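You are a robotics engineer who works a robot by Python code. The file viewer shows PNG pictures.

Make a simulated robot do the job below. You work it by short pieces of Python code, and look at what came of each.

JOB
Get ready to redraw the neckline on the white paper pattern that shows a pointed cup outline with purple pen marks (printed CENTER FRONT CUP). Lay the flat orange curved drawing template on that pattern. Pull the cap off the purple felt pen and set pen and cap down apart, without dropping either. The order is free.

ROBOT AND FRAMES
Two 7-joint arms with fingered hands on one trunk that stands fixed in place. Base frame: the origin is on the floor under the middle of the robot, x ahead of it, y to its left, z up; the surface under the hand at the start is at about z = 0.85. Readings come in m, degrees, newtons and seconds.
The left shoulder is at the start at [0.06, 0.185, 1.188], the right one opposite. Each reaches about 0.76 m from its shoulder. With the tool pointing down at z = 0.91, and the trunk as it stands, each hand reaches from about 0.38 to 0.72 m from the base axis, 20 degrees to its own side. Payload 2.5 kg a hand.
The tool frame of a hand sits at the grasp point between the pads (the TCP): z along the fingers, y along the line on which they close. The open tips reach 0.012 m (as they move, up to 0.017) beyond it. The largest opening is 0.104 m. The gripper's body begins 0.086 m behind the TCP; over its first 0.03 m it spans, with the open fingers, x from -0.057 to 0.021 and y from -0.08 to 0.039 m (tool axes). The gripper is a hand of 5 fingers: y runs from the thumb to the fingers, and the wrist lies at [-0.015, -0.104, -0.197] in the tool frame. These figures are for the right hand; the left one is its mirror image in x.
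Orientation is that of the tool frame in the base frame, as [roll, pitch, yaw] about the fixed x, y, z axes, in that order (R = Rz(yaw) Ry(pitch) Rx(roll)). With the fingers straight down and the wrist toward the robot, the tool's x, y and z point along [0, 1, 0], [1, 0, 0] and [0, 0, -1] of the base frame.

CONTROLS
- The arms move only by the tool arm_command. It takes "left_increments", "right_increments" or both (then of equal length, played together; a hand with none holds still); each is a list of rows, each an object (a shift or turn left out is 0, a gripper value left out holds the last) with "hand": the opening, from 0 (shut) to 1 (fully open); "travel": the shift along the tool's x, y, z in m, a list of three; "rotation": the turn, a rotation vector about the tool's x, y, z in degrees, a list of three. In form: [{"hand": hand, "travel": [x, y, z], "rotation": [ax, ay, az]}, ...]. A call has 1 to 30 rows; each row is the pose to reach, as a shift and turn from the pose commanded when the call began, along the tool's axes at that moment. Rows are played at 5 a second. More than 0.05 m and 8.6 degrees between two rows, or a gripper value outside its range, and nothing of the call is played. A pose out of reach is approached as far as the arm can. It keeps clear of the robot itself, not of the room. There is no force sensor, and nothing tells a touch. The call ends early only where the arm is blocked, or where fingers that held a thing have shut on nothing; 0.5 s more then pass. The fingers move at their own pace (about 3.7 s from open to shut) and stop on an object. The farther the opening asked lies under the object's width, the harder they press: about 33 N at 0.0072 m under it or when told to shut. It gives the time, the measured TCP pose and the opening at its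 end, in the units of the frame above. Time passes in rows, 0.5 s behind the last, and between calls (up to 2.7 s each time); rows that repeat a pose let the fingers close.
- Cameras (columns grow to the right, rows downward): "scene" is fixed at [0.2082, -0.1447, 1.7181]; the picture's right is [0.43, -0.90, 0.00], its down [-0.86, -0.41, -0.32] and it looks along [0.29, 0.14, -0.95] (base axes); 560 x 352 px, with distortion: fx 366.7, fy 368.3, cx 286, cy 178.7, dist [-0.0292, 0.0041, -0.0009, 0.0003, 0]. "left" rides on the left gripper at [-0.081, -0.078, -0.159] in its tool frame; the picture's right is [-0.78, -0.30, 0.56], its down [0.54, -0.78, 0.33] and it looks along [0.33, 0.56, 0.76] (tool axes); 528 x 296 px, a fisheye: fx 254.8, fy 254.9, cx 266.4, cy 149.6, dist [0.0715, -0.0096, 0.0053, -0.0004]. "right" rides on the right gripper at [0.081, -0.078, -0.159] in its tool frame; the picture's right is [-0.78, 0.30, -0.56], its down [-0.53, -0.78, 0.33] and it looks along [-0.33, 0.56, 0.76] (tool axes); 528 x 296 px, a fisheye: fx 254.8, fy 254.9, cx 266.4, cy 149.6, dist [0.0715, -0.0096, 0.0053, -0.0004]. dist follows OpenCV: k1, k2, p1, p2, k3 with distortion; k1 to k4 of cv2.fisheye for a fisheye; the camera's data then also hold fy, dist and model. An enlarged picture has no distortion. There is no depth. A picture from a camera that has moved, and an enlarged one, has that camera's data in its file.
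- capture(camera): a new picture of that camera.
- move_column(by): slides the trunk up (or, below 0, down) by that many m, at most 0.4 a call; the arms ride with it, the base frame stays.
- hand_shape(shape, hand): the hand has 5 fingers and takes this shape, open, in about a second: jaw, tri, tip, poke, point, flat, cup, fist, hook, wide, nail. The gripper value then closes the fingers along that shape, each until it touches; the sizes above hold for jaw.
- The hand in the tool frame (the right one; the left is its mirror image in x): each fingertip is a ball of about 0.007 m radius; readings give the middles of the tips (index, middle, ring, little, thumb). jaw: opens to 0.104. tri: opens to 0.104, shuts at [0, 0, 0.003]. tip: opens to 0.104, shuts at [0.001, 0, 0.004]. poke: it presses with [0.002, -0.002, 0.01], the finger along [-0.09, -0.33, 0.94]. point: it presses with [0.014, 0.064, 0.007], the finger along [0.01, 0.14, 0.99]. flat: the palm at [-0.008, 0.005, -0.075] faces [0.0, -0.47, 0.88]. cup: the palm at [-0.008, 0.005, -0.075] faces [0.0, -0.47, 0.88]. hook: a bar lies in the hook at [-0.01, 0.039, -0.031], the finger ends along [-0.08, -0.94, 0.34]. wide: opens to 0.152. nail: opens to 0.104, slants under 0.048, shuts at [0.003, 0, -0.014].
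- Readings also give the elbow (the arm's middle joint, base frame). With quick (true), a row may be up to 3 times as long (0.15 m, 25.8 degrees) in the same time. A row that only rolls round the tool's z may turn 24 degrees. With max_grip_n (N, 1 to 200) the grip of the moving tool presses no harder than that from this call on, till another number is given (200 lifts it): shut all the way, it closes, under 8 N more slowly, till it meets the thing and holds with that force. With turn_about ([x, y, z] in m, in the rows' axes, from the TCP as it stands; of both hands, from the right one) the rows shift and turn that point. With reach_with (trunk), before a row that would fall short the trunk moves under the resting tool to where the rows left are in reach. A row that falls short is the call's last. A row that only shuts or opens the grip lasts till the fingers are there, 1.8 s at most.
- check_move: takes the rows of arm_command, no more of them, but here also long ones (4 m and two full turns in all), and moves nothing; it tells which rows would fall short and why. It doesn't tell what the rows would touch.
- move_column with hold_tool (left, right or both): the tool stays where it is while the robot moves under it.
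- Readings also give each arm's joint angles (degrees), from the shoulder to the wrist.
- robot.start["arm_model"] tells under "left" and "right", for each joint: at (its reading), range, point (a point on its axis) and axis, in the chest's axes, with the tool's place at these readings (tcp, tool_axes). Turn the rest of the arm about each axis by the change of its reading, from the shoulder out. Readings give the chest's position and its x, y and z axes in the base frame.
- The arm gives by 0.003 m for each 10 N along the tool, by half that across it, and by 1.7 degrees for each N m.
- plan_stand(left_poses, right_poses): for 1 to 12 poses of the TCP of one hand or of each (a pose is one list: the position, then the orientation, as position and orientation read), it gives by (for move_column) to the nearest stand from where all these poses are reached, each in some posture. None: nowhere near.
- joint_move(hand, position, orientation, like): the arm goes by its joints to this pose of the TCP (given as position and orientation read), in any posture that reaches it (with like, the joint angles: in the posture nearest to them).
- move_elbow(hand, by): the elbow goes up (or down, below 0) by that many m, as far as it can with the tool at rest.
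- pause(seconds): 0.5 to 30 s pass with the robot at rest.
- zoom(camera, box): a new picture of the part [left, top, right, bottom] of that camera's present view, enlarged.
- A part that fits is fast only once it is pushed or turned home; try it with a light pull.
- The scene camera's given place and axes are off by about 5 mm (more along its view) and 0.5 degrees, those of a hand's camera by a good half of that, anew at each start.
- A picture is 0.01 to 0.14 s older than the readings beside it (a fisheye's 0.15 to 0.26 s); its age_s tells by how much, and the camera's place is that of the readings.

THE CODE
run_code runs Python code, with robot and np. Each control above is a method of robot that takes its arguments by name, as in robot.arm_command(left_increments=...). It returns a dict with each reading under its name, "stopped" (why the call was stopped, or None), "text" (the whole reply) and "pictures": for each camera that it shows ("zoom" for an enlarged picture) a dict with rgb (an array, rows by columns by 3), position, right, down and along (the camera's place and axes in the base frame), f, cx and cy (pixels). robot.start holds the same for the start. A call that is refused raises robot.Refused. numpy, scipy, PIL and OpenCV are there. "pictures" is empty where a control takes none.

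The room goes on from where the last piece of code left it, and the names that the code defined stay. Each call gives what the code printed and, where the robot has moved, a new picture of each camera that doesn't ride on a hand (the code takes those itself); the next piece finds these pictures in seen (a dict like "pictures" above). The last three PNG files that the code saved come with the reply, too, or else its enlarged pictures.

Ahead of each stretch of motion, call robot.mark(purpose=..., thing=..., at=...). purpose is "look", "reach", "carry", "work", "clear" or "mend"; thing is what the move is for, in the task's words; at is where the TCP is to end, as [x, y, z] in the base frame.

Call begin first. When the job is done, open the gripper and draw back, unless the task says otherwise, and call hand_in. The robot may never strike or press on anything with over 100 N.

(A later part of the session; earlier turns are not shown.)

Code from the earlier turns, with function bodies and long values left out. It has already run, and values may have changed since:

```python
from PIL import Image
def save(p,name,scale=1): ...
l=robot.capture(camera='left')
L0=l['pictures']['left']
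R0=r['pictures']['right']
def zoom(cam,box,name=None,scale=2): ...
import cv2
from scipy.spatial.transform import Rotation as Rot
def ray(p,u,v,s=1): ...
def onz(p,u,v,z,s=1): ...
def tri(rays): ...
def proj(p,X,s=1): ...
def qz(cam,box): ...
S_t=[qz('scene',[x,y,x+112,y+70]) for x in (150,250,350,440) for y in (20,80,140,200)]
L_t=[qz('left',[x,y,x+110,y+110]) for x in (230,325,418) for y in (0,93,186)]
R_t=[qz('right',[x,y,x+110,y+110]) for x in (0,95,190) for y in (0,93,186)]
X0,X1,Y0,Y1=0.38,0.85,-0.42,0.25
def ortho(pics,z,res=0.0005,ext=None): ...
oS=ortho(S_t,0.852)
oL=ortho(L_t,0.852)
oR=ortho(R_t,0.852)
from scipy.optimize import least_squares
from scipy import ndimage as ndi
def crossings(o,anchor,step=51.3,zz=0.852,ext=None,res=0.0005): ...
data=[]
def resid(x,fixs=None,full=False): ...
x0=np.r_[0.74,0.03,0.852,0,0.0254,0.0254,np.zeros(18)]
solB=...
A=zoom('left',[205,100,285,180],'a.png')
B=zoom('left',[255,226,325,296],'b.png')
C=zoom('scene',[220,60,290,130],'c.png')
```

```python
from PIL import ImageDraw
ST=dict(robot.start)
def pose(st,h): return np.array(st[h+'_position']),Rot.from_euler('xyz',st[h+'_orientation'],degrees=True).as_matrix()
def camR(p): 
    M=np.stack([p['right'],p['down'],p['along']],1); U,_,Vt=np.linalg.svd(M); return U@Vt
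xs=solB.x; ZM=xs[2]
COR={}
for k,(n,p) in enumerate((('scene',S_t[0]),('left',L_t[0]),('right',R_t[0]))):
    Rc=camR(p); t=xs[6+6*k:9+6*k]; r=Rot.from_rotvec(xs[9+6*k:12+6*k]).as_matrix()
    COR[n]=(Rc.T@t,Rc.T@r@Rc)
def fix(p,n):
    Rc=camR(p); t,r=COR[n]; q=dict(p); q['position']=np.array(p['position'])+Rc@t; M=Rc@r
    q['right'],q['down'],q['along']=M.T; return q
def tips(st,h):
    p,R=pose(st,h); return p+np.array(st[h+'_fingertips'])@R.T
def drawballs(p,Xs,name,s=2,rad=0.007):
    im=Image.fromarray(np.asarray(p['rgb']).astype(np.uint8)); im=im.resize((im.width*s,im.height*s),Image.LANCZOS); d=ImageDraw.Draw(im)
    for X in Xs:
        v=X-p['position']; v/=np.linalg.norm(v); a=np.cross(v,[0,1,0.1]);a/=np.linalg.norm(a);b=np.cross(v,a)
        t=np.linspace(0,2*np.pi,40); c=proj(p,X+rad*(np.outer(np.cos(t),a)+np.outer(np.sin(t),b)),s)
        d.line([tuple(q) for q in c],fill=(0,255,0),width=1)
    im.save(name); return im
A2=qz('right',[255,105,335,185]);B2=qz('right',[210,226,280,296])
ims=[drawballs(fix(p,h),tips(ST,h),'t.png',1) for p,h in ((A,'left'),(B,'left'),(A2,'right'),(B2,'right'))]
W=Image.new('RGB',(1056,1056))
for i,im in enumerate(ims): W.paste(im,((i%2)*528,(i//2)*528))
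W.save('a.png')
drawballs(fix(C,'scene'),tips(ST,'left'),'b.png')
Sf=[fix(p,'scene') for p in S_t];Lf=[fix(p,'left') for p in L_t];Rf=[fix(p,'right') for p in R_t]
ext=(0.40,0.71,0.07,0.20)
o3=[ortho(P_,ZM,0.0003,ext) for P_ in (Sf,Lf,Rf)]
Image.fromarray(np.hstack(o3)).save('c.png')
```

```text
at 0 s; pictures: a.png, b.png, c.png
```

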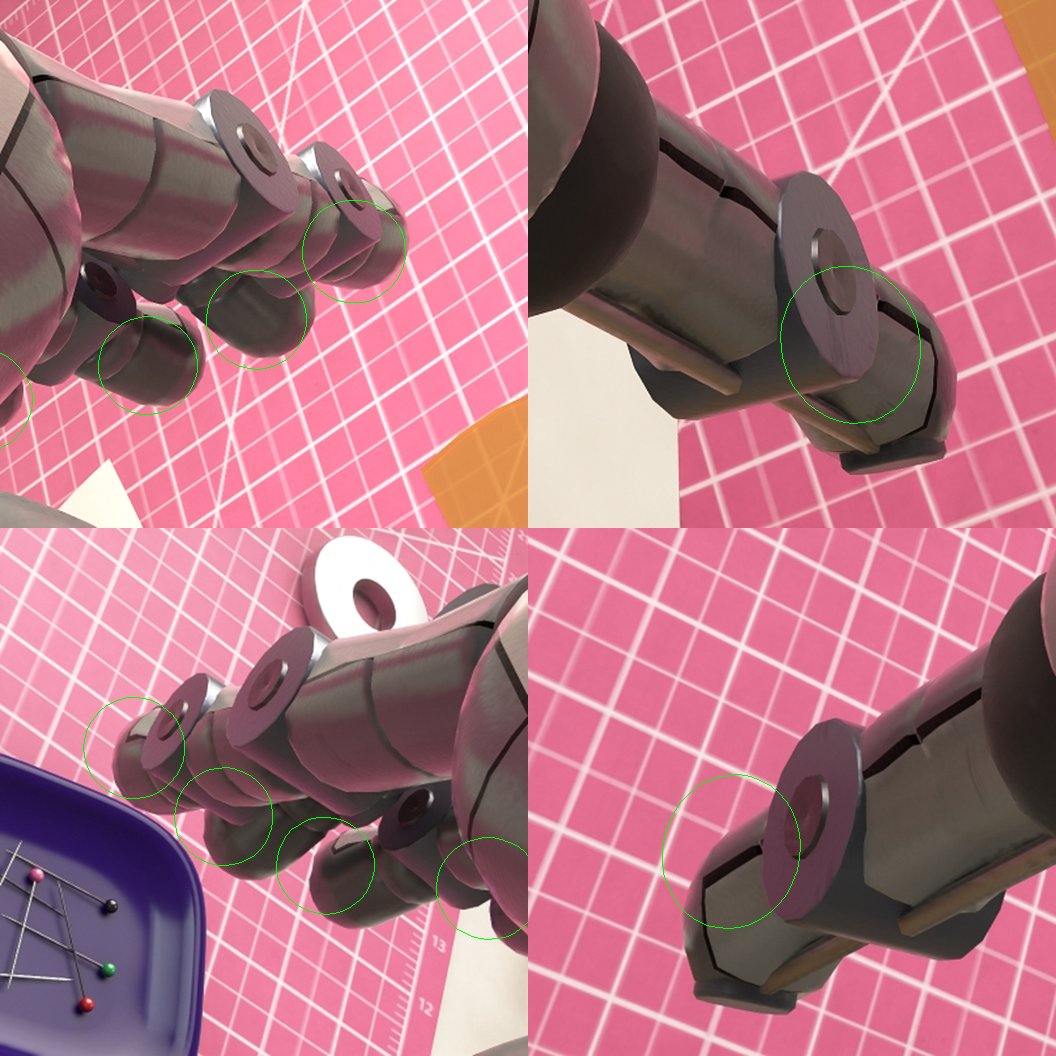

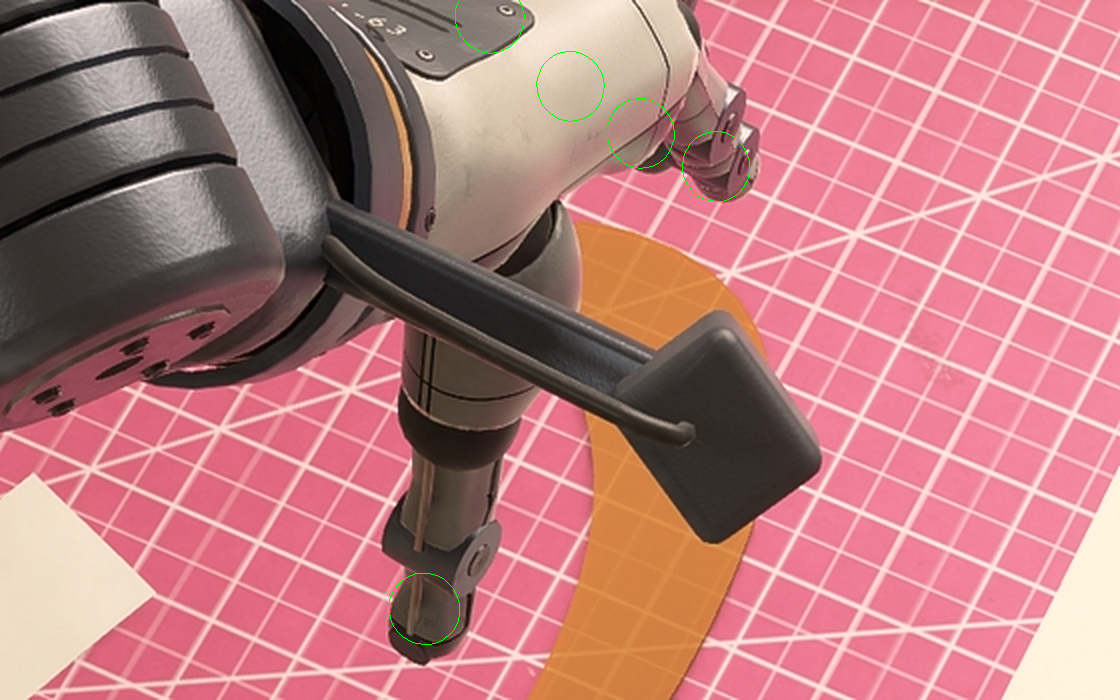

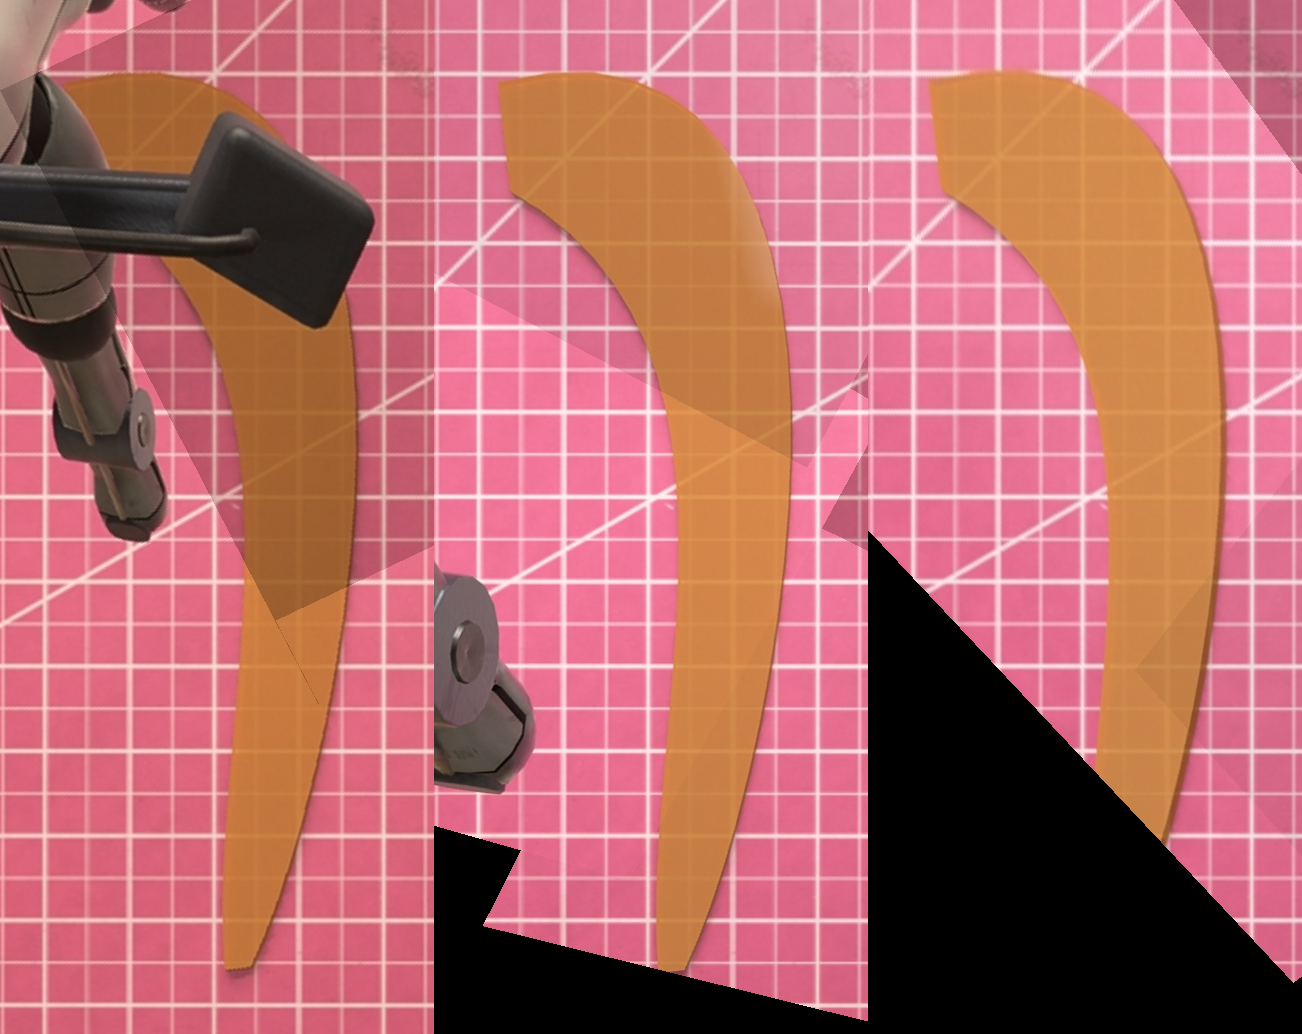

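```python
def tmask(o):
    o=o.astype(int); m=((o[...,1]-o[...,2])>22)&((o[...,0]-o[...,1])>40)
    m=ndi.binary_opening(ndi.binary_closing(m,iterations=2),iterations=2); lab,n=ndi.label(m); k=np.argmax(np.bincount(lab.ravel())[1:])+1
    return ndi.binary_fill_holes(lab==k)
m=tmask(o3[1]); vv,uu=np.nonzero(m); TP=np.stack([ext[1]-vv*0.0003,ext[3]-uu*0.0003],1)
print('centroid',TP.mean(0),'area cm2',len(TP)*0.03**2,TP.min(0),TP.max(0))
for x in np.arange(0.52,0.63,0.01):
    s=np.abs(TP[:,0]-x)<0.0003; print(round(x,3),TP[s,1].min().round(4),TP[s,1].max().round(4),np.ptp(TP[s,1]).round(4),TP[s,1].mean().round(4))
ext2=(0.34,0.74,-0.40,0.22)
oSS=ortho(Sf,ZM,0.0005,ext2); oRR=ortho(Rf,ZM,0.0005,ext2)
Image.fromarray(oSS).save('a.png');Image.fromarray(oRR).save('b.png')
for x in (0.55,0.56,0.57,0.58):
    print(x,robot.plan_stand(left_poses=[[x,0.11,0.865,180,0,0]])['text'])
for x,yaw in ((0.535,0),(0.535,180),(0.56,0),(0.59,0),(0.59,180)):
    print(x,yaw,robot.plan_stand(right_poses=[[x,-0.2,0.865,180,0,yaw]])['text'])
```

```text
centroid [0.5835 0.1248] area cm2 98.5356 [0.4187 0.0929] [0.6884 0.1805]
0.52 0.0977 0.1274 0.0297 0.1126
0.53 0.0962 0.1271 0.0309 0.1116
0.54 0.095 0.1268 0.0318 0.1109
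0.55 0.0944 0.1268 0.0324 0.1105
0.56 0.0935 0.1271 0.0336 0.1103
0.57 0.0932 0.1277 0.0345 0.1105
0.58 0.0932 0.1292 0.036 0.1112
0.59 0.0932 0.1313 0.0381 0.1122
0.6 0.0938 0.134 0.0402 0.1139
0.61 0.0947 0.1379 0.0432 0.1162
0.62 0.0962 0.143 0.0468 0.1196
0.55 by: None
0.56 by: None
0.57 by: None
0.58 by: None
0.535 0 by: -0.1
0.535 180 by: None
0.56 0 by: -0.1
0.59 0 by: None
0.59 180 by: None
at 0 s; pictures: scene, a.png, b.png
```

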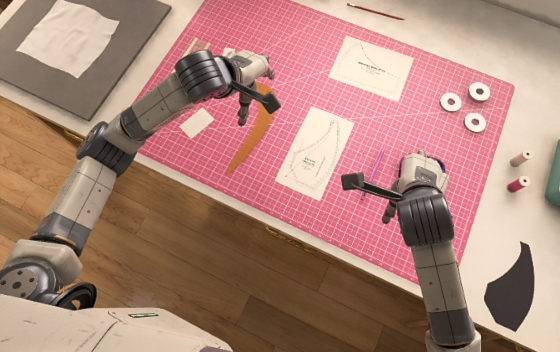

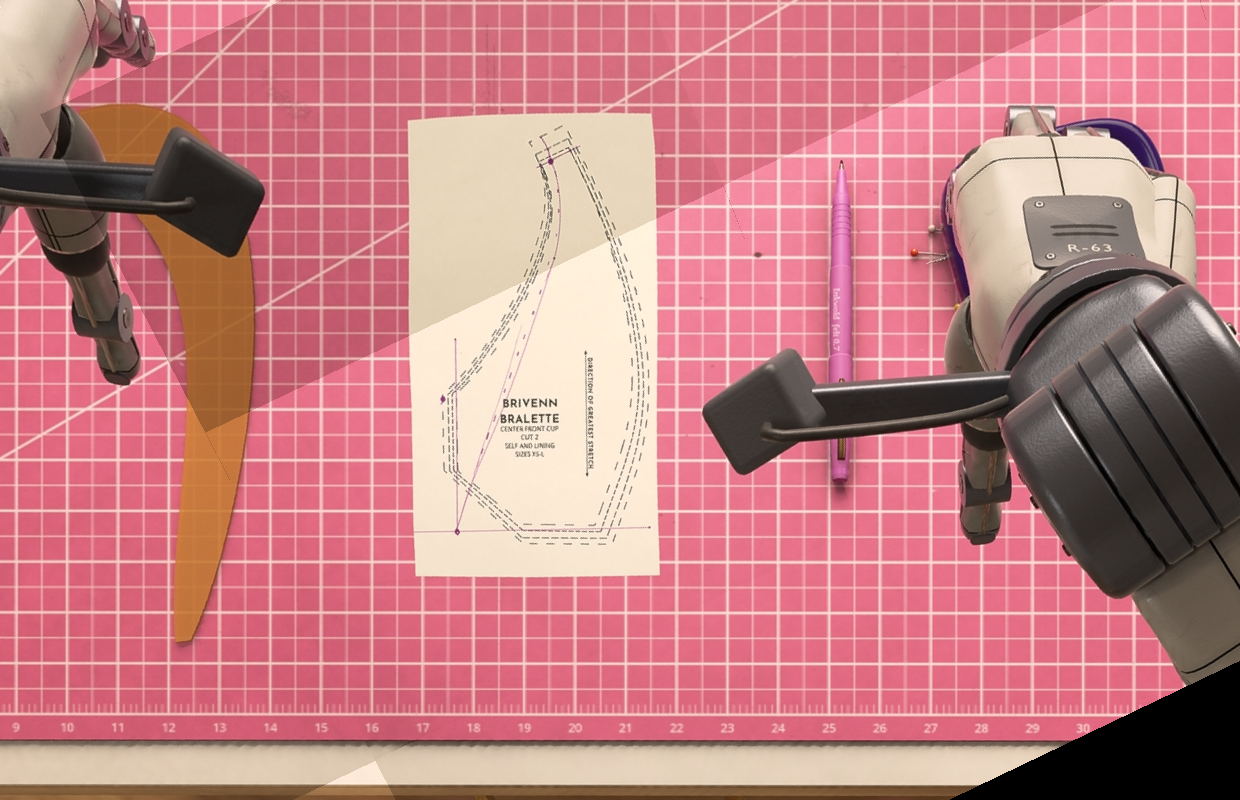

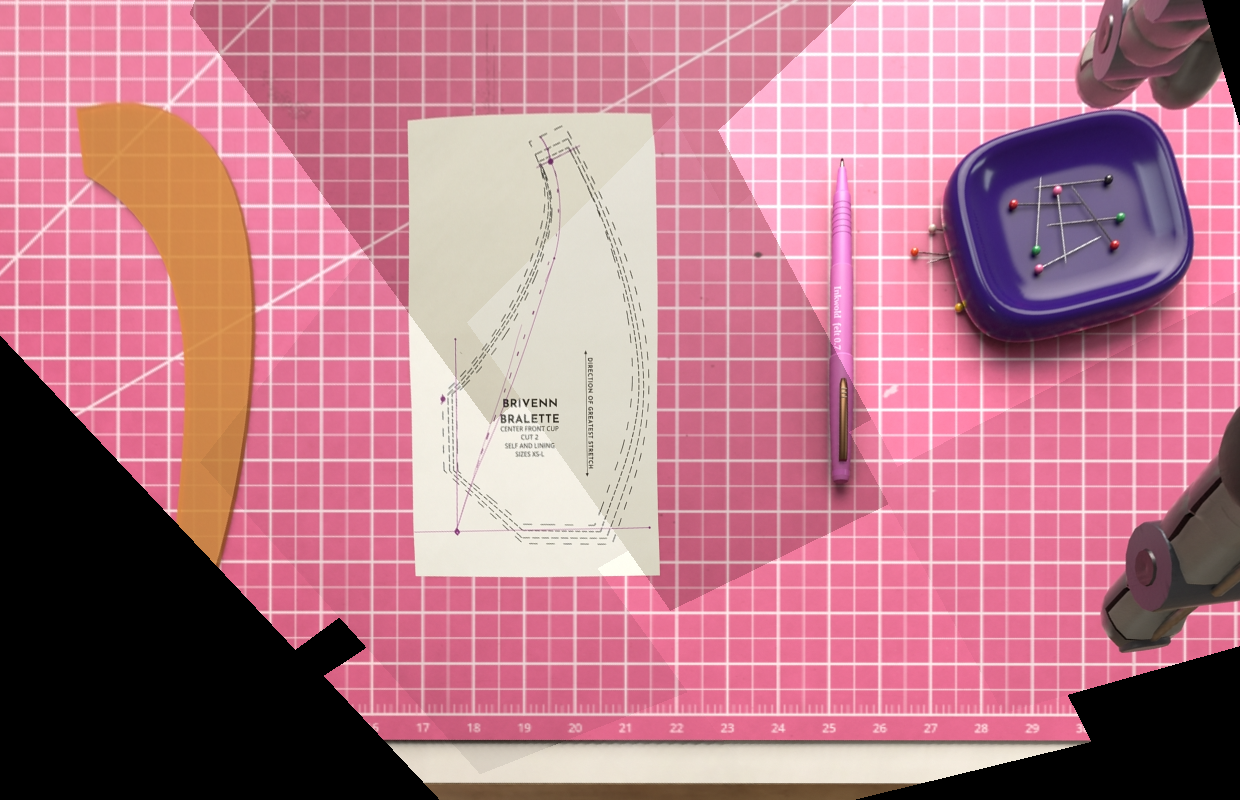

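```python
AM=robot.start['arm_model']
def fk(h,q,chest=None,allp=False):
    m=AM[h]; T=np.eye(4); pts=[]
    for i in range(7):
        p=np.array(m['point'][i]); pts.append(T[:3,:3]@p+T[:3,3])
        a=np.array(m['axis'][i]); R=Rot.from_rotvec(a/np.linalg.norm(a)*np.radians(q[i]-m['at'][i])).as_matrix()
        M=np.eye(4);M[:3,:3]=R;M[:3,3]=p-R@p;T=T@M
    c=np.array(ST['chest position'] if chest is None else chest)
    P=T[:3,:3]@np.array(m['tcp'])+T[:3,3]+c; R=T[:3,:3]@np.array(m['tool_axes']).T
    return (P,R,np.array(pts)+c) if allp else (P,R)
def E(r,p,y): return Rot.from_euler('xyz',[r,p,y],degrees=True).as_matrix()
def RV(v): return Rot.from_rotvec(v,degrees=True).as_matrix()
def ik(h,P,R,q0,chest=None,w=0.0003):
    rg=np.array(AM[h]['range'])
    def f(q):
        p,r=fk(h,q,chest); return np.r_[(p-P)*10,Rot.from_matrix(r.T@R).as_rotvec()*2,(q-q0)*w*0.1]
    s=least_squares(f,np.clip(q0,rg[:,0]+.1,rg[:,1]-.1),bounds=(rg[:,0],rg[:,1])); return s.x,np.linalg.norm(s.fun[:3])/10,np.degrees(np.linalg.norm(s.fun[3:6])/2)
for e in (2,10,20,30,40,60):
    q=np.array(AM['left']['at']);q[3]=e; _,_,pp=fk('left',q,allp=True); print(e,np.linalg.norm(pp[5]-pp[1]))
CMD={h:pose(ST,h) for h in('left','right')}
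def row(h,P,R,g=None):
    p0,R0_=CMD[h]; d={'travel':[float(v) for v in R0_.T@(np.array(P)-p0)],'rotation':[float(v) for v in Rot.from_matrix(R0_.T@R).as_rotvec(degrees=True)]}
    if g is not None: d['hand']=float(g)
    return d
def chk(h,poses):
    r=robot.check_move(**{h+'_increments':[row(h,*p) for p in poses]}); return r['text']
for x in (0.53,0.54,0.55,0.56,0.57):
    print('L',x,chk('left',[([x,0.11,0.90],E(180,0,0)),([x,0.11,0.86],E(180,0,0))]))
for x,yaw in ((0.535,0),(0.535,180),(0.56,0),(0.58,0),(0.59,0)):
    print('R',x,yaw,chk('right',[([x,-0.2,0.90],E(180,0,yaw)),([x,-0.2,0.86],E(180,0,yaw))]))
```

```text
2 0.5305700173168781
10 0.5314273045094695
20 0.5288600512330244
30 0.5222693106437944
40 0.5117052984131658
60 0.47900911339340047
L 0.53 every row is in reach
left fingertips at the last pose, as now bent (base frame): [[0.523, 0.052, 0.858], [0.54, 0.051, 0.857], [0.557, 0.05, 0.861], [0.572, 0.053, 0.88], [0.529, 0.169, 0.859]]
L 0.54 every row is in reach
left fingertips at the last pose, as now bent (base frame): [[0.533, 0.052, 0.858], [0.55, 0.051, 0.857], [0.567, 0.05, 0.861], [0.582, 0.053, 0.88], [0.539, 0.169, 0.859]]
L 0.55 every row is in reach
left fingertips at the last pose, as now bent (base frame): [[0.543, 0.052, 0.858], [0.56, 0.051, 0.857], [0.577, 0.05, 0.861], [0.592, 0.053, 0.88], [0.549, 0.169, 0.859]]
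L 0.56 every row is in reach
left fingertips at the last pose, as now bent (base frame): [[0.553, 0.052, 0.858], [0.57, 0.051, 0.857], [0.587, 0.05, 0.861], [0.602, 0.053, 0.88], [0.559, 0.169, 0.859]]
L 0.57 left hand would fall short: row 2 (row 2: the arm is stretched; short by 0.04 m and 0.0 degrees; the last pose is in reach with the trunk moved by -0.05 m; with reach_with the robot looks for a place from which the rows are in reach)
left fingertips at the last pose, as now bent (base frame): [[0.563, 0.052, 0.858], [0.58, 0.051, 0.857], [0.597, 0.05, 0.861], [0.612, 0.053, 0.88], [0.569, 0.169, 0.859]]
R 0.535 0 every row is in reach
right fingertips at the last pose, as now bent (base frame): [[0.54, -0.257, 0.857], [0.523, -0.258, 0.856], [0.506, -0.258, 0.86], [0.491, -0.256, 0.879], [0.534, -0.14, 0.858]]
R 0.535 180 right hand would fall short: row 1, 2 (row 1: joint 7 at its end (1 is at the shoulder); short by 0.122 m and 61.0 degrees; another posture of the arm reaches the last pose; with reach_with the robot looks for a place from which the rows are in reach)
right fingertips at the last pose, as now bent (base frame): [[0.528, -0.141, 0.857], [0.545, -0.14, 0.856], [0.562, -0.14, 0.86], [0.577, -0.142, 0.879], [0.534, -0.258, 0.858]]
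R 0.56 0 every row is in reach
right fingertips at the last pose, as now bent (base frame): [[0.565, -0.257, 0.857], [0.548, -0.258, 0.856], [0.531, -0.258, 0.86], [0.516, -0.256, 0.879], [0.559, -0.14, 0.858]]
R 0.58 0 every row is in reach
right fingertips at the last pose, as now bent (base frame): [[0.585, -0.257, 0.857], [0.568, -0.258, 0.856], [0.551, -0.258, 0.86], [0.536, -0.256, 0.879], [0.579, -0.14, 0.858]]
R 0.59 0 right hand would fall short: row 2 (row 2: the arm is stretched; short by 0.021 m and 0.0 degrees; the last pose is in reach with the trunk moved by -0.05 m; with reach_with the robot looks for a place from which the rows are in reach)
right fingertips at the last pose, as now bent (base frame): [[0.595, -0.257, 0.857], [0.578, -0.258, 0.856], [0.561, -0.258, 0.86], [0.546, -0.256, 0.879], [0.589, -0.14, 0.858]]
at 0 s; pictures: scene
```

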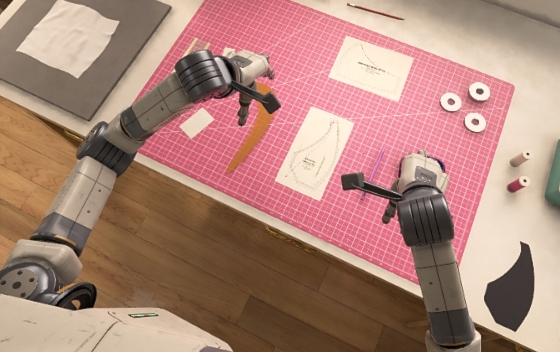

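```python
def track(h,poses,q,chest,start,n=8):
    P0,R0_=start; out=[]
    for P,R in poses:
        rv=Rot.from_matrix(R0_.T@R).as_rotvec()
        for t in np.linspace(0,1,n+1)[1:]:
            q,ep,er=ik(h,P0+(np.array(P)-P0)*t,R0_@Rot.from_rotvec(rv*t).as_matrix(),q,chest)
        print(h,np.round(P,3),q.round(0),round(ep,4),round(er,1),'elbow',fk(h,q,chest,True)[2][3].round(3)); P0,R0_=np.array(P),R
    return q
for dz in (-0.09,-0.12):
    ch=np.array([0,0,1.188+dz]); print(dz)
    q=np.array(AM['left']['at']); track('left',[([0.563,0.11,0.89],E(180,0,0)),([0.563,0.11,0.855],E(180,0,0)),([0.548,-0.062,0.89],E(180,0,0)),([0.548,-0.062,0.855],E(180,0,0)),([0.5,0.03,0.96],E(180,0,90)@RV([20,0,0]))],q,ch,fk('left',q,ch))
    q=np.array(AM['right']['at']); track('right',[([0.538,-0.2,0.89],E(180,0,0)),([0.538,-0.2,0.85],E(180,0,0)),([0.5,-0.03,0.96],E(180,0,90))],q,ch,fk('right',q,ch))
```

```text
-0.09
left [0.563 0.11  0.89 ] [ 76.  13. -37.  34.  77. -95. -77.] 0.0 0.0 elbow [0.321 0.236 1.048]
left [0.563 0.11  0.855] [ 73.  13. -37.  32.  76. -92. -80.] 0.0 0.0 elbow [0.319 0.233 1.034]
left [ 0.548 -0.062  0.89 ] [ 78.  -7. -41.  29.  72. -84. -64.] 0.0 0.0 elbow [0.324 0.141 1.055]
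left [ 0.548 -0.062  0.855] [ 75.  -7. -41.  27.  72. -80. -67.] 0.0 0.0 elbow [0.321 0.138 1.042]
left [0.5  0.03 0.96] [  73.    7.  -43.   77.   43. -115.   44.] 0.0 0.0 elbow [0.323 0.204 1.035]
right [ 0.538 -0.2    0.89 ] [  87.   20.  -87.   64. -122.  115.  -53.] 0.0 0.0 elbow [ 0.32  -0.259  1.085]
right [ 0.538 -0.2    0.85 ] [  83.   20.  -88.   62. -124.  111.  -52.] 0.0 0.0 elbow [ 0.319 -0.257  1.066]
right [ 0.5  -0.03  0.96] [  95.   27.  -84.  101. -120.   87. -106.] 0.0 0.0 elbow [ 0.309 -0.288  1.122]
-0.12
left [0.563 0.11  0.89 ] [ 79.  13. -36.  33.  77. -98. -75.] 0.0 0.0 elbow [0.324 0.235 1.033]
left [0.563 0.11  0.855] [ 75.  13. -37.  33.  76. -95. -77.] 0.0 0.0 elbow [0.321 0.235 1.015]
left [ 0.548 -0.062  0.89 ] [ 81.  -7. -40.  29.  73. -87. -62.] 0.0 0.0 elbow [0.326 0.14  1.041]
left [ 0.548 -0.062  0.855] [ 77.  -7. -41.  29.  72. -84. -64.] 0.0 0.0 elbow [0.323 0.141 1.023]
left [0.5  0.03 0.96] [  80.    8.  -47.   74.   50. -115.   46.] 0.0 0.0 elbow [0.328 0.208 1.035]
right [ 0.538 -0.2    0.89 ] [  93.   20.  -92.   63. -116.  115.  -53.] 0.0 0.0 elbow [ 0.32  -0.259  1.083]
right [ 0.538 -0.2    0.85 ] [  89.   20.  -93.   63. -117.  111.  -51.] 0.0 0.0 elbow [ 0.32  -0.259  1.063]
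right [ 0.5  -0.03  0.96] [ 101.   26.  -86.   99. -114.   87. -107.] 0.0 0.0 elbow [ 0.306 -0.287  1.119]
at 0 s; pictures: none, as the robot has not moved
```

```python
for h in ('left','right'):
    CMD[h]=(np.array(AM[h]['tcp'])+[0,0,1.188],E(180,0,90))
GR={'left':1.0,'right':1.0}
def upd(r,show=True):
    ST.update({k:v for k,v in r.items() if k!='pictures'})
    if show: print(r['text'])
    return r
def ease(t): return t*t*(3-2*t)
def seg(h,P,R,n,g=None,via=None,rt=1.0,start=None,e=ease):
    P0,R0_=start or CMD[h]; P=np.array(P,float); rv=Rot.from_matrix(R0_.T@R).as_rotvec(); out=[]
    ctrl=[P0]+[np.array(v,float) for v in (via or [])]+[P]
    for i in range(1,n+1):
        t=e(i/n); c=list(ctrl)
        while len(c)>1: c=[a+(b-a)*t for a,b in zip(c[:-1],c[1:])]
        out.append((c[0],R0_@Rot.from_rotvec(rv*e(min(1,i/n/rt))).as_matrix(),g))
    return out
def rows_of(left,right):
    kw={}
    if left: kw['left_increments']=[row('left',*p) for p in left]
    if right: kw['right_increments']=[row('right',*p) for p in right]
    return kw
def check(left=None,right=None):
    t=robot.check_move(**rows_of(left,right))['text']; print(t); return t.startswith('every row')
def go(left=None,right=None,**k):
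    r=robot.arm_command(**rows_of(left,right),**k)
    for h,s in (('left',left),('right',right)):
        if s: CMD[h]=(np.array(s[-1][0]),s[-1][1])
    upd(r); print('STOPPED',r['stopped'],'cmd',CMD['left'][0],CMD['right'][0]); return r
robot.mark(purpose='reach',thing='orange curved drawing template',at=[0.563,0.110,0.86])
upd(robot.hand_shape(shape='nail',hand='left'))
upd(robot.move_column(by=-0.10))
for h in CMD: CMD[h]=(CMD[h][0]+[0,0,-0.10],CMD[h][1])
s=seg('left',[0.563,0.110,0.885],E(180,0,0),17,g=0.044/0.104)
if check(left=s): go(left=s)
```

```text
time_s: 0.9
left_position: [0.5362, 0.0896, 1.066]
left_orientation: [180.0, 0.0, 90.0]
left_grip_width: 0.1032
left_shape: nail
left_fingertips: [[-0.0014, 0.0581, 0.0035], [0.0091, -0.0033, -0.0428], [0.0258, -0.0073, -0.0501], [0.0354, -0.0087, -0.0555], [-0.0003, -0.0596, 0.0019]]
left_joint angles: [68.0, 20.7, -41.9, 95.1, 36.1, -104.6, 42.4]
left_elbow: [0.3021, 0.27, 1.1044]
right_position: [0.4771, -0.2358, 1.0637]
right_orientation: [180.0, 0.0, 89.9]
right_grip_width: 0.1037
right_shape: jaw
right_fingertips: [[0.0055, 0.0581, 0.0028], [-0.012, 0.0585, 0.0041], [-0.0282, 0.0589, 0.0002], [-0.0425, 0.0569, -0.0185], [0.0, -0.0591, 0.0016]]
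right_joint angles: [60.2, 55.0, -35.3, 112.7, -122.2, 95.7, -141.3]
right_elbow: [0.2094, -0.398, 1.1205]
trunk travel left (down, up): [-0.583, 0.357]
chest position: [0.001, -0.0011, 1.1881]
chest axes: [[1.0, 0.0, 0.0], [0.0, 1.0, 0.0], [0.0, 0.0, 1.0]]
time_s: 2.7
left_position: [0.5357, 0.0889, 0.9671]
left_orientation: [180.0, 0.0, 90.0]
left_grip_width: 0.1038
left_shape: nail
left_fingertips: [[-0.0001, 0.058, 0.0015], [0.0087, -0.0046, -0.047], [0.0251, -0.0064, -0.055], [0.0358, -0.0077, -0.0607], [-0.0006, -0.0604, 0.0021]]
left_joint angles: [68.0, 20.7, -41.9, 95.1, 36.1, -104.6, 42.5]
left_elbow: [0.3029, 0.266, 1.005]
right_position: [0.4765, -0.2355, 0.9653]
right_orientation: [180.0, 0.0, 89.9]
right_grip_width: 0.1037
right_shape: jaw
right_fingertips: [[0.0055, 0.0581, 0.0028], [-0.012, 0.0585, 0.0041], [-0.0282, 0.0589, 0.0002], [-0.0425, 0.0569, -0.0185], [0.0, -0.0591, 0.0016]]
right_joint angles: [60.0, 54.9, -35.0, 112.8, -122.3, 95.7, -141.4]
right_elbow: [0.2114, -0.3994, 1.022]
trunk travel left (down, up): [-0.483, 0.457]
chest position: [-0.0002, -0.0003, 1.0889]
chest axes: [[1.0, 0.0, 0.0], [0.0, 1.0, 0.0], [0.0, 0.0, 1.0]]
every row is in reach
left fingertips at the last pose, as now bent (base frame): [[0.563, 0.052, 0.883], [0.572, 0.114, 0.932], [0.588, 0.117, 0.94], [0.599, 0.118, 0.946], [0.563, 0.17, 0.883]]
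time_s: 6.3
left_position: [0.5636, 0.109, 0.8846]
left_orientation: [179.6, 0.2, 0.3]
left_grip_width: 0.0432
left_shape: nail
left_fingertips: [[-0.0009, 0.0296, -0.0137], [0.0087, -0.0046, -0.047], [0.0251, -0.0064, -0.055], [0.0361, -0.0074, -0.0626], [-0.0011, -0.0298, -0.0143]]
left_joint angles: [76.7, 13.4, -38.3, 32.6, 78.4, -94.9, -76.6]
left_elbow: [0.3222, 0.2352, 1.0431]
right_position: [0.4764, -0.2351, 0.9643]
right_orientation: [180.0, 0.0, 89.9]
right_grip_width: 0.1037
right_shape: jaw
right_fingertips: [[0.0055, 0.0581, 0.0028], [-0.012, 0.0585, 0.0041], [-0.0282, 0.0589, 0.0002], [-0.0425, 0.0569, -0.0185], [0.0, -0.0591, 0.0016]]
right_joint angles: [59.9, 55.0, -35.1, 112.8, -122.3, 95.7, -141.3]
right_elbow: [0.2124, -0.3994, 1.0241]
left joints allow a turn about the tool's z of: [0.0, -180.0]
trunk travel left (down, up): [-0.483, 0.457]
chest position: [-0.0002, -0.0003, 1.0889]
chest axes: [[1.0, 0.0, 0.0], [0.0, 1.0, 0.0], [0.0, 0.0, 1.0]]
STOPPED None cmd [0.563 0.11  0.885] [ 0.4764 -0.2353  0.9637]
at 6 s; pictures: scene
```

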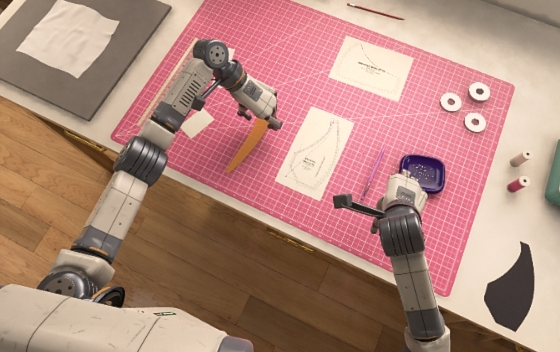

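```python
def cap(cam): return robot.capture(camera=cam)['pictures'][cam]
def zat(cam,X,half,full=None):
    full=full or cap(cam); u,v=proj(fix(full,cam),X)[0]; H,W=full['rgb'].shape[:2]
    hv=half*(0.625 if cam=='scene' else 1)
    box=[max(0,u-half),max(0,v-hv),min(W,u+half),min(H,v+hv)]
    return qz(cam,box)
X=np.array([0.563,0.11,0.885])
fl,fr=cap('left'),cap('right')
print(proj(fr,X),proj(fl,X))
a=zat('left',X,60);b=zat('right',X,32);c=zat('scene',X,46)
for p,n,f in ((a,'left','a.png'),(b,'right','b.png'),(c,'scene','c.png')): drawballs(fix(p,n),tips(ST,'left')[[0,4]],f)
```

```text
[[ 18.1834 -14.203 ]] [[272.6398 197.2189]]
at 6 s; pictures: a.png, b.png, c.png
```

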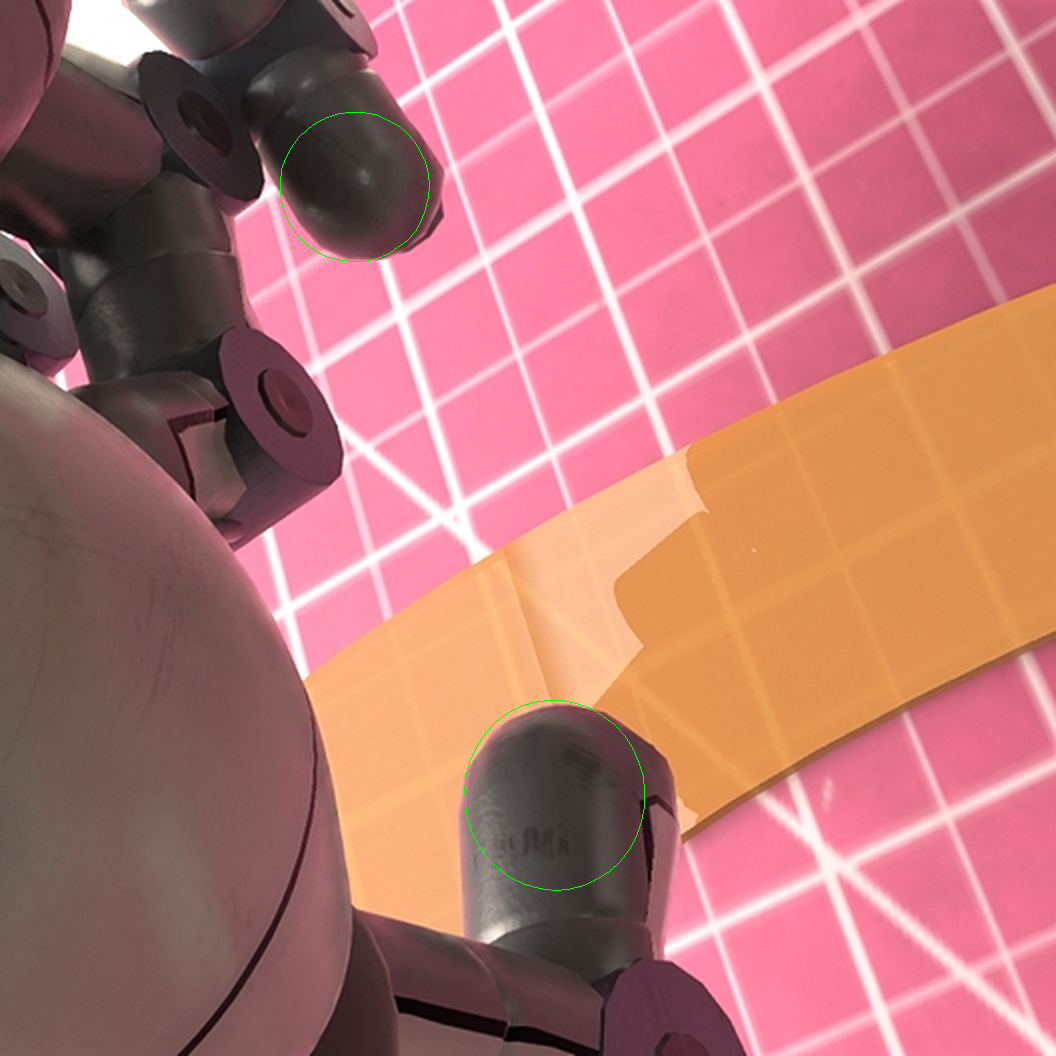

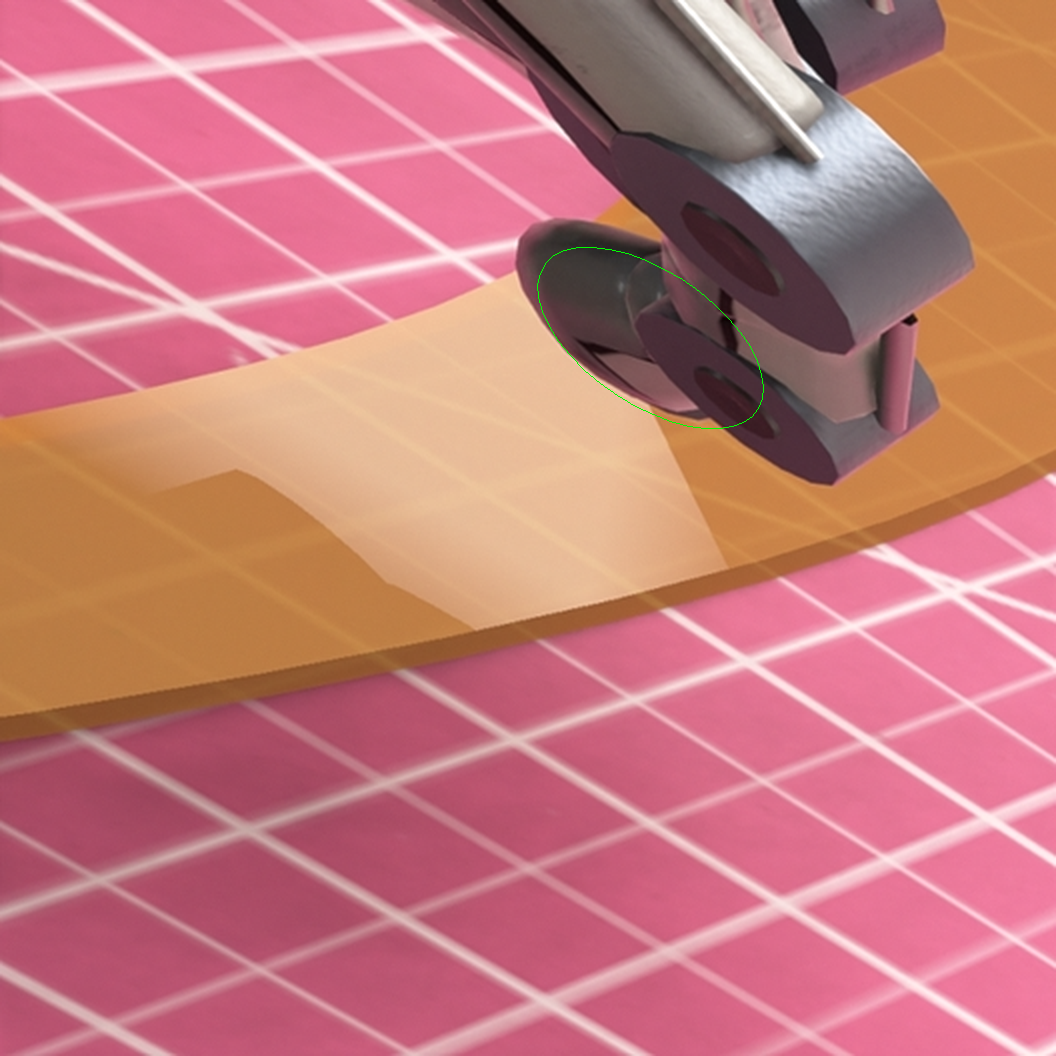

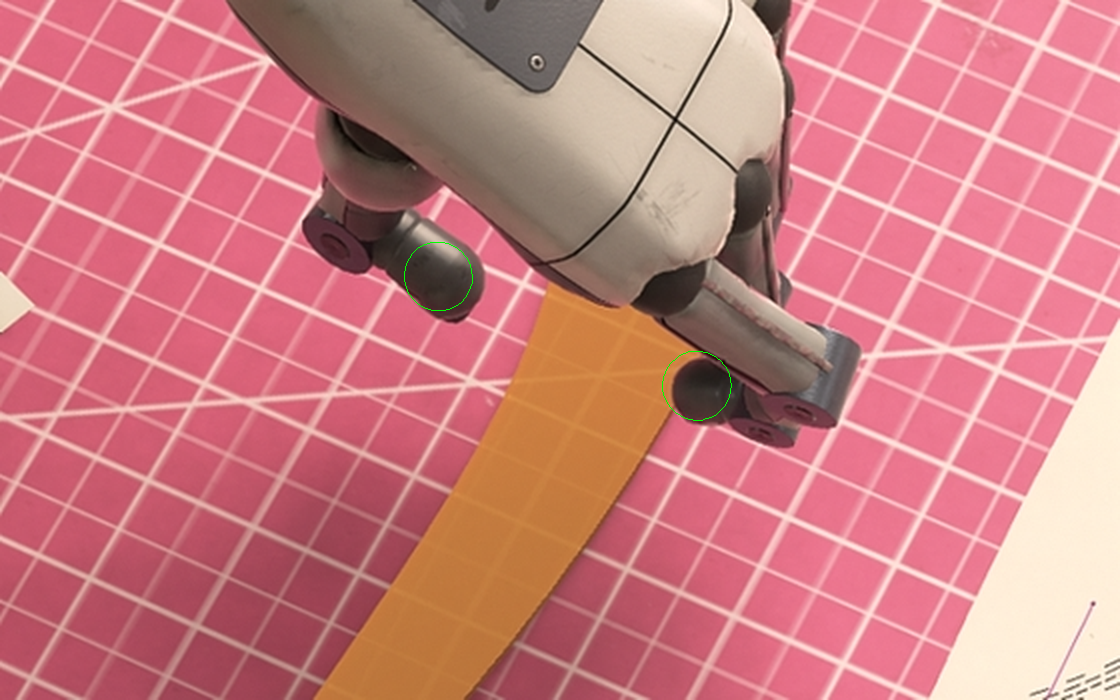

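```python
GX,GY,_,GTH=xs[:4]
GRm=np.array([[np.cos(GTH),np.sin(GTH)],[-np.sin(GTH),np.cos(GTH)]])
IJ=np.array([(i,j) for i in range(-14,18) for j in range(-6,14)])
GP=np.c_[np.stack([-IJ[:,1],-IJ[:,0]],1)*0.0254@GRm+[GX,GY],np.full(len(IJ),ZM)]
def gridobs(p):
    H,W=p['rgb'].shape[:2]; rgb=np.asarray(p['rgb']).astype(np.float32); out=[]
    ok=((GP-p['position'])@p['along']>0.03); uv=proj(p,GP); ok&=(uv[:,0]>0)&(uv[:,0]<W)&(uv[:,1]>0)&(uv[:,1]<H)
    k=np.arange(-20,21)*0.0004; dx,dy=np.meshgrid(k,k,indexing='ij'); D=np.stack([dx.ravel(),dy.ravel(),0*dx.ravel()],1)
    for G in GP[ok]:
        q=proj(p,G+D).reshape(41,41,2).astype(np.float32)
        if q.min()<0 or q[...,0].max()>W-1 or q[...,1].max()>H-1: continue
        pa=cv2.remap(rgb,q[...,0],q[...,1],cv2.INTER_LINEAR); r_,g_,b_=pa[...,0],pa[...,1],pa[...,2]
        if r_.min()<0.7*np.median(r_) or np.median(r_-g_)<45 or np.percentile(b_-g_,5)<-14 or np.percentile(b_-g_,97)>55: continue
        o=[]
        for c in (np.median(g_,1),np.median(g_,0)):
            c=c-np.median(c); j=6+np.argmax(c[6:35])
            if c[j]<30: break
            w=np.clip(c[j-4:j+5]-0.25*c[j],0,None); o.append((j-20+(w@np.arange(-4,5))/w.sum())*0.0004)
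        if len(o)==2: out.append((G,G+[o[0],o[1],0]-p['position']))
    return out
def moved(p,x):
    q=dict(p); R=Rot.from_rotvec(x[3:]); q['position']=p['position']+x[:3]
    for k in('right','down','along'): q[k]=R.apply(np.array(p[k]))
    return q
def locate(cam,boxes=None):
    boxes=boxes or [[x,y,x+148,y+148] for x in ((240,380) if cam=='left' else (0,140)) for y in (0,148)]
    pics=[fix(qz(cam,b),cam) for b in boxes]
    ob=sum([gridobs(p) for p in pics],[]); G=np.array([o[0] for o in ob]); d=np.array([o[1] for o in ob]); o=pics[0]['position']
    def f(x):
        dd=Rot.from_rotvec(x[3:]).apply(d); oo=o+x[:3]; P=oo+dd*((ZM-oo[2])/dd[:,2])[:,None]
        return np.r_[(P-G)[:,:2].ravel()/0.0001,x[:3]/0.003,x[3:]/0.01]
    s=least_squares(f,np.zeros(6),loss='soft_l1',x_scale=0.001)
    print(cam,len(G),'shift mm',s.x[:3]*1000,'deg',np.degrees(s.x[3:]),'res mm',np.median(np.abs(s.fun))*0.1)
    return lambda p,x=s.x: moved(fix(p,cam),x)
FL=locate('left');FR=locate('right')
aa,bb,cc=FL(a),FR(b),fix(c,'scene')
print('index',tri([ray(aa,358,183,2),ray(cc,704,391,2)]),tips(ST,'left')[0])
print('thumb',tri([ray(aa,566,803,2),ray(cc,448,283,2)]),tips(ST,'left')[4])
print('pip pin',tri([ray(bb,732,249,2),ray(cc,800,411,2)]),'dip pin',tri([ray(bb,737,402,2),ray(cc,758,432,2)]))
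print('thick',onz(bb,540,638,ZM,2),onz(bb,530,617,ZM+0.002,2))
HE={'left':[(pose(robot.start,'left'),fix(L_t[0],'left')),(pose(ST,'left'),aa)],'right':[(pose(robot.start,'right'),fix(R_t[0],'right')),(pose(ST,'right'),bb)]}
for h in HE:
    for (P,R),p in HE[h]: print(h,R.T@(p['position']-P),Rot.from_matrix(R.T@camR(p)).as_rotvec(degrees=True))
```

```text
left 59 shift mm [-0.9392  4.7703  1.8323] deg [-0.0246 -0.1323  0.5788] res mm 0.03721872612483246
right 170 shift mm [-0.0763  0.185   0.9182] deg [-0.0963  0.0117 -0.0537] res mm 0.036622293175601894
index (array([0.566 , 0.0794, 0.8929]), array([0.001, 0.001])) [0.5629 0.0795 0.8985]
thumb (array([0.5683, 0.1409, 0.8865]), array([0.0009, 0.0009])) [0.5624 0.1389 0.8987]
pip pin (array([0.5513, 0.0492, 0.9338]), array([0.0001, 0.0001])) dip pin (array([0.5542, 0.0606, 0.9099]), array([0.0003, 0.0003]))
thick [0.5484 0.0938 0.8579] [0.5489 0.0943 0.8599]
left [-0.0811 -0.0773 -0.1599] [ -38.5727  -38.6146 -143.3583]
left [-0.0809 -0.0819 -0.1612] [ -38.8912  -38.3712 -143.8965]
right [ 0.081  -0.0795 -0.162 ] [-38.1964  38.8992 143.581 ]
right [ 0.08   -0.0789 -0.1613] [-38.2219  38.8986 143.5746]
at 6 s; pictures: 089_zoom.png, 090_zoom.png, 091_zoom.png
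```

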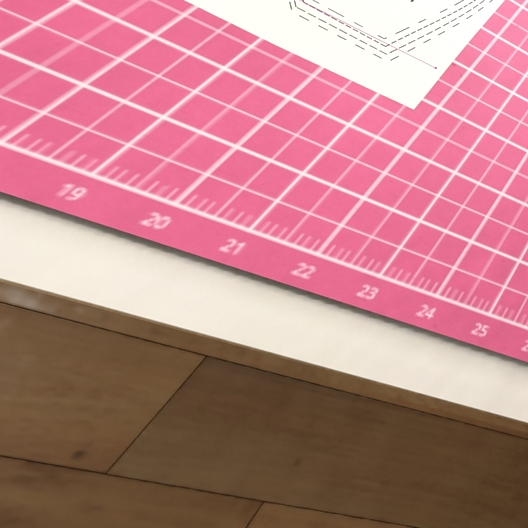

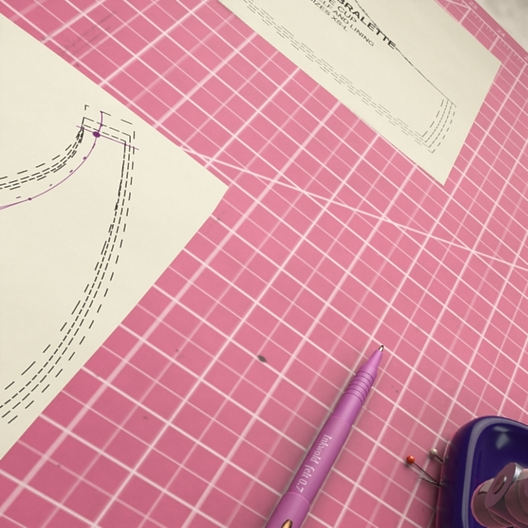

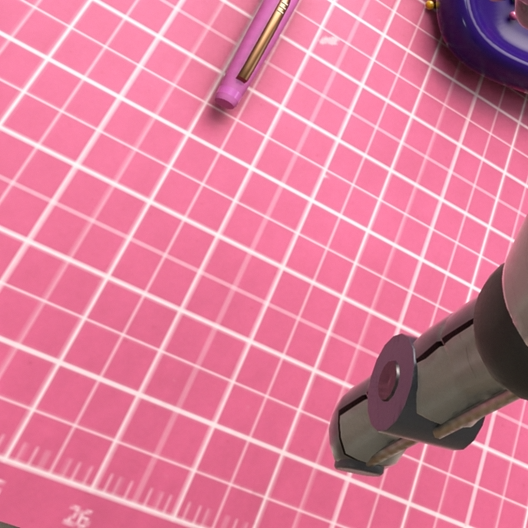

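```python
def given_tcp(p,h):
    p0=L0 if h=='left' else R0; P0,R0_=pose(robot.start,h)
    t=R0_.T@(p0['position']-P0); Rc=R0_.T@camR(p0)
    R=camR(p)@Rc.T; return p['position']-R@t,R
P,R=given_tcp(a,'left'); print(P,Rot.from_matrix(R).as_euler('xyz',degrees=True))
Xi,e=tri([ray(aa,360,186,2),ray(cc,704,391,2),ray(bb,620,303,2)]); print(Xi,e)
print(tri([ray(aa,360,186,2),ray(bb,620,303,2)]),tri([ray(cc,704,391,2),ray(bb,620,303,2)]))
HT={}
for h in HE:
    (P,R),p=HE[h][0]; HT[h]=(R.T@(p['position']-P),R.T@camR(p))
def true_tcp(p,h):
    t,Rc=HT[h]; R=camR(p)@Rc.T; return p['position']-R@t,R
def eul(R): return Rot.from_matrix(R).as_euler('xyz',degrees=True)
P,R=true_tcp(aa,'left'); print(P,eul(R)); T=P+np.array(ST['left_fingertips'])[[0,4]]@R.T; print(T)
for p,f in ((aa,'a.png'),(bb,'b.png'),(cc,'c.png')): drawballs(p,T,f)
```

```text
[0.5645 0.1092 0.8837] [179.7215   0.29     0.3179]
[0.5641 0.0813 0.8976] [0.0017 0.0033 0.0024]
(array([0.5644, 0.0836, 0.8986]), array([0.0004, 0.0004])) (array([0.559 , 0.0755, 0.9065]), array([0., 0.]))
[0.5647 0.1147 0.8857] [179.6955   0.158    0.8966]
[[0.5643 0.0851 0.8996]
 [0.5632 0.1445 0.8999]]
at 6 s; pictures: a.png, b.png, c.png
```

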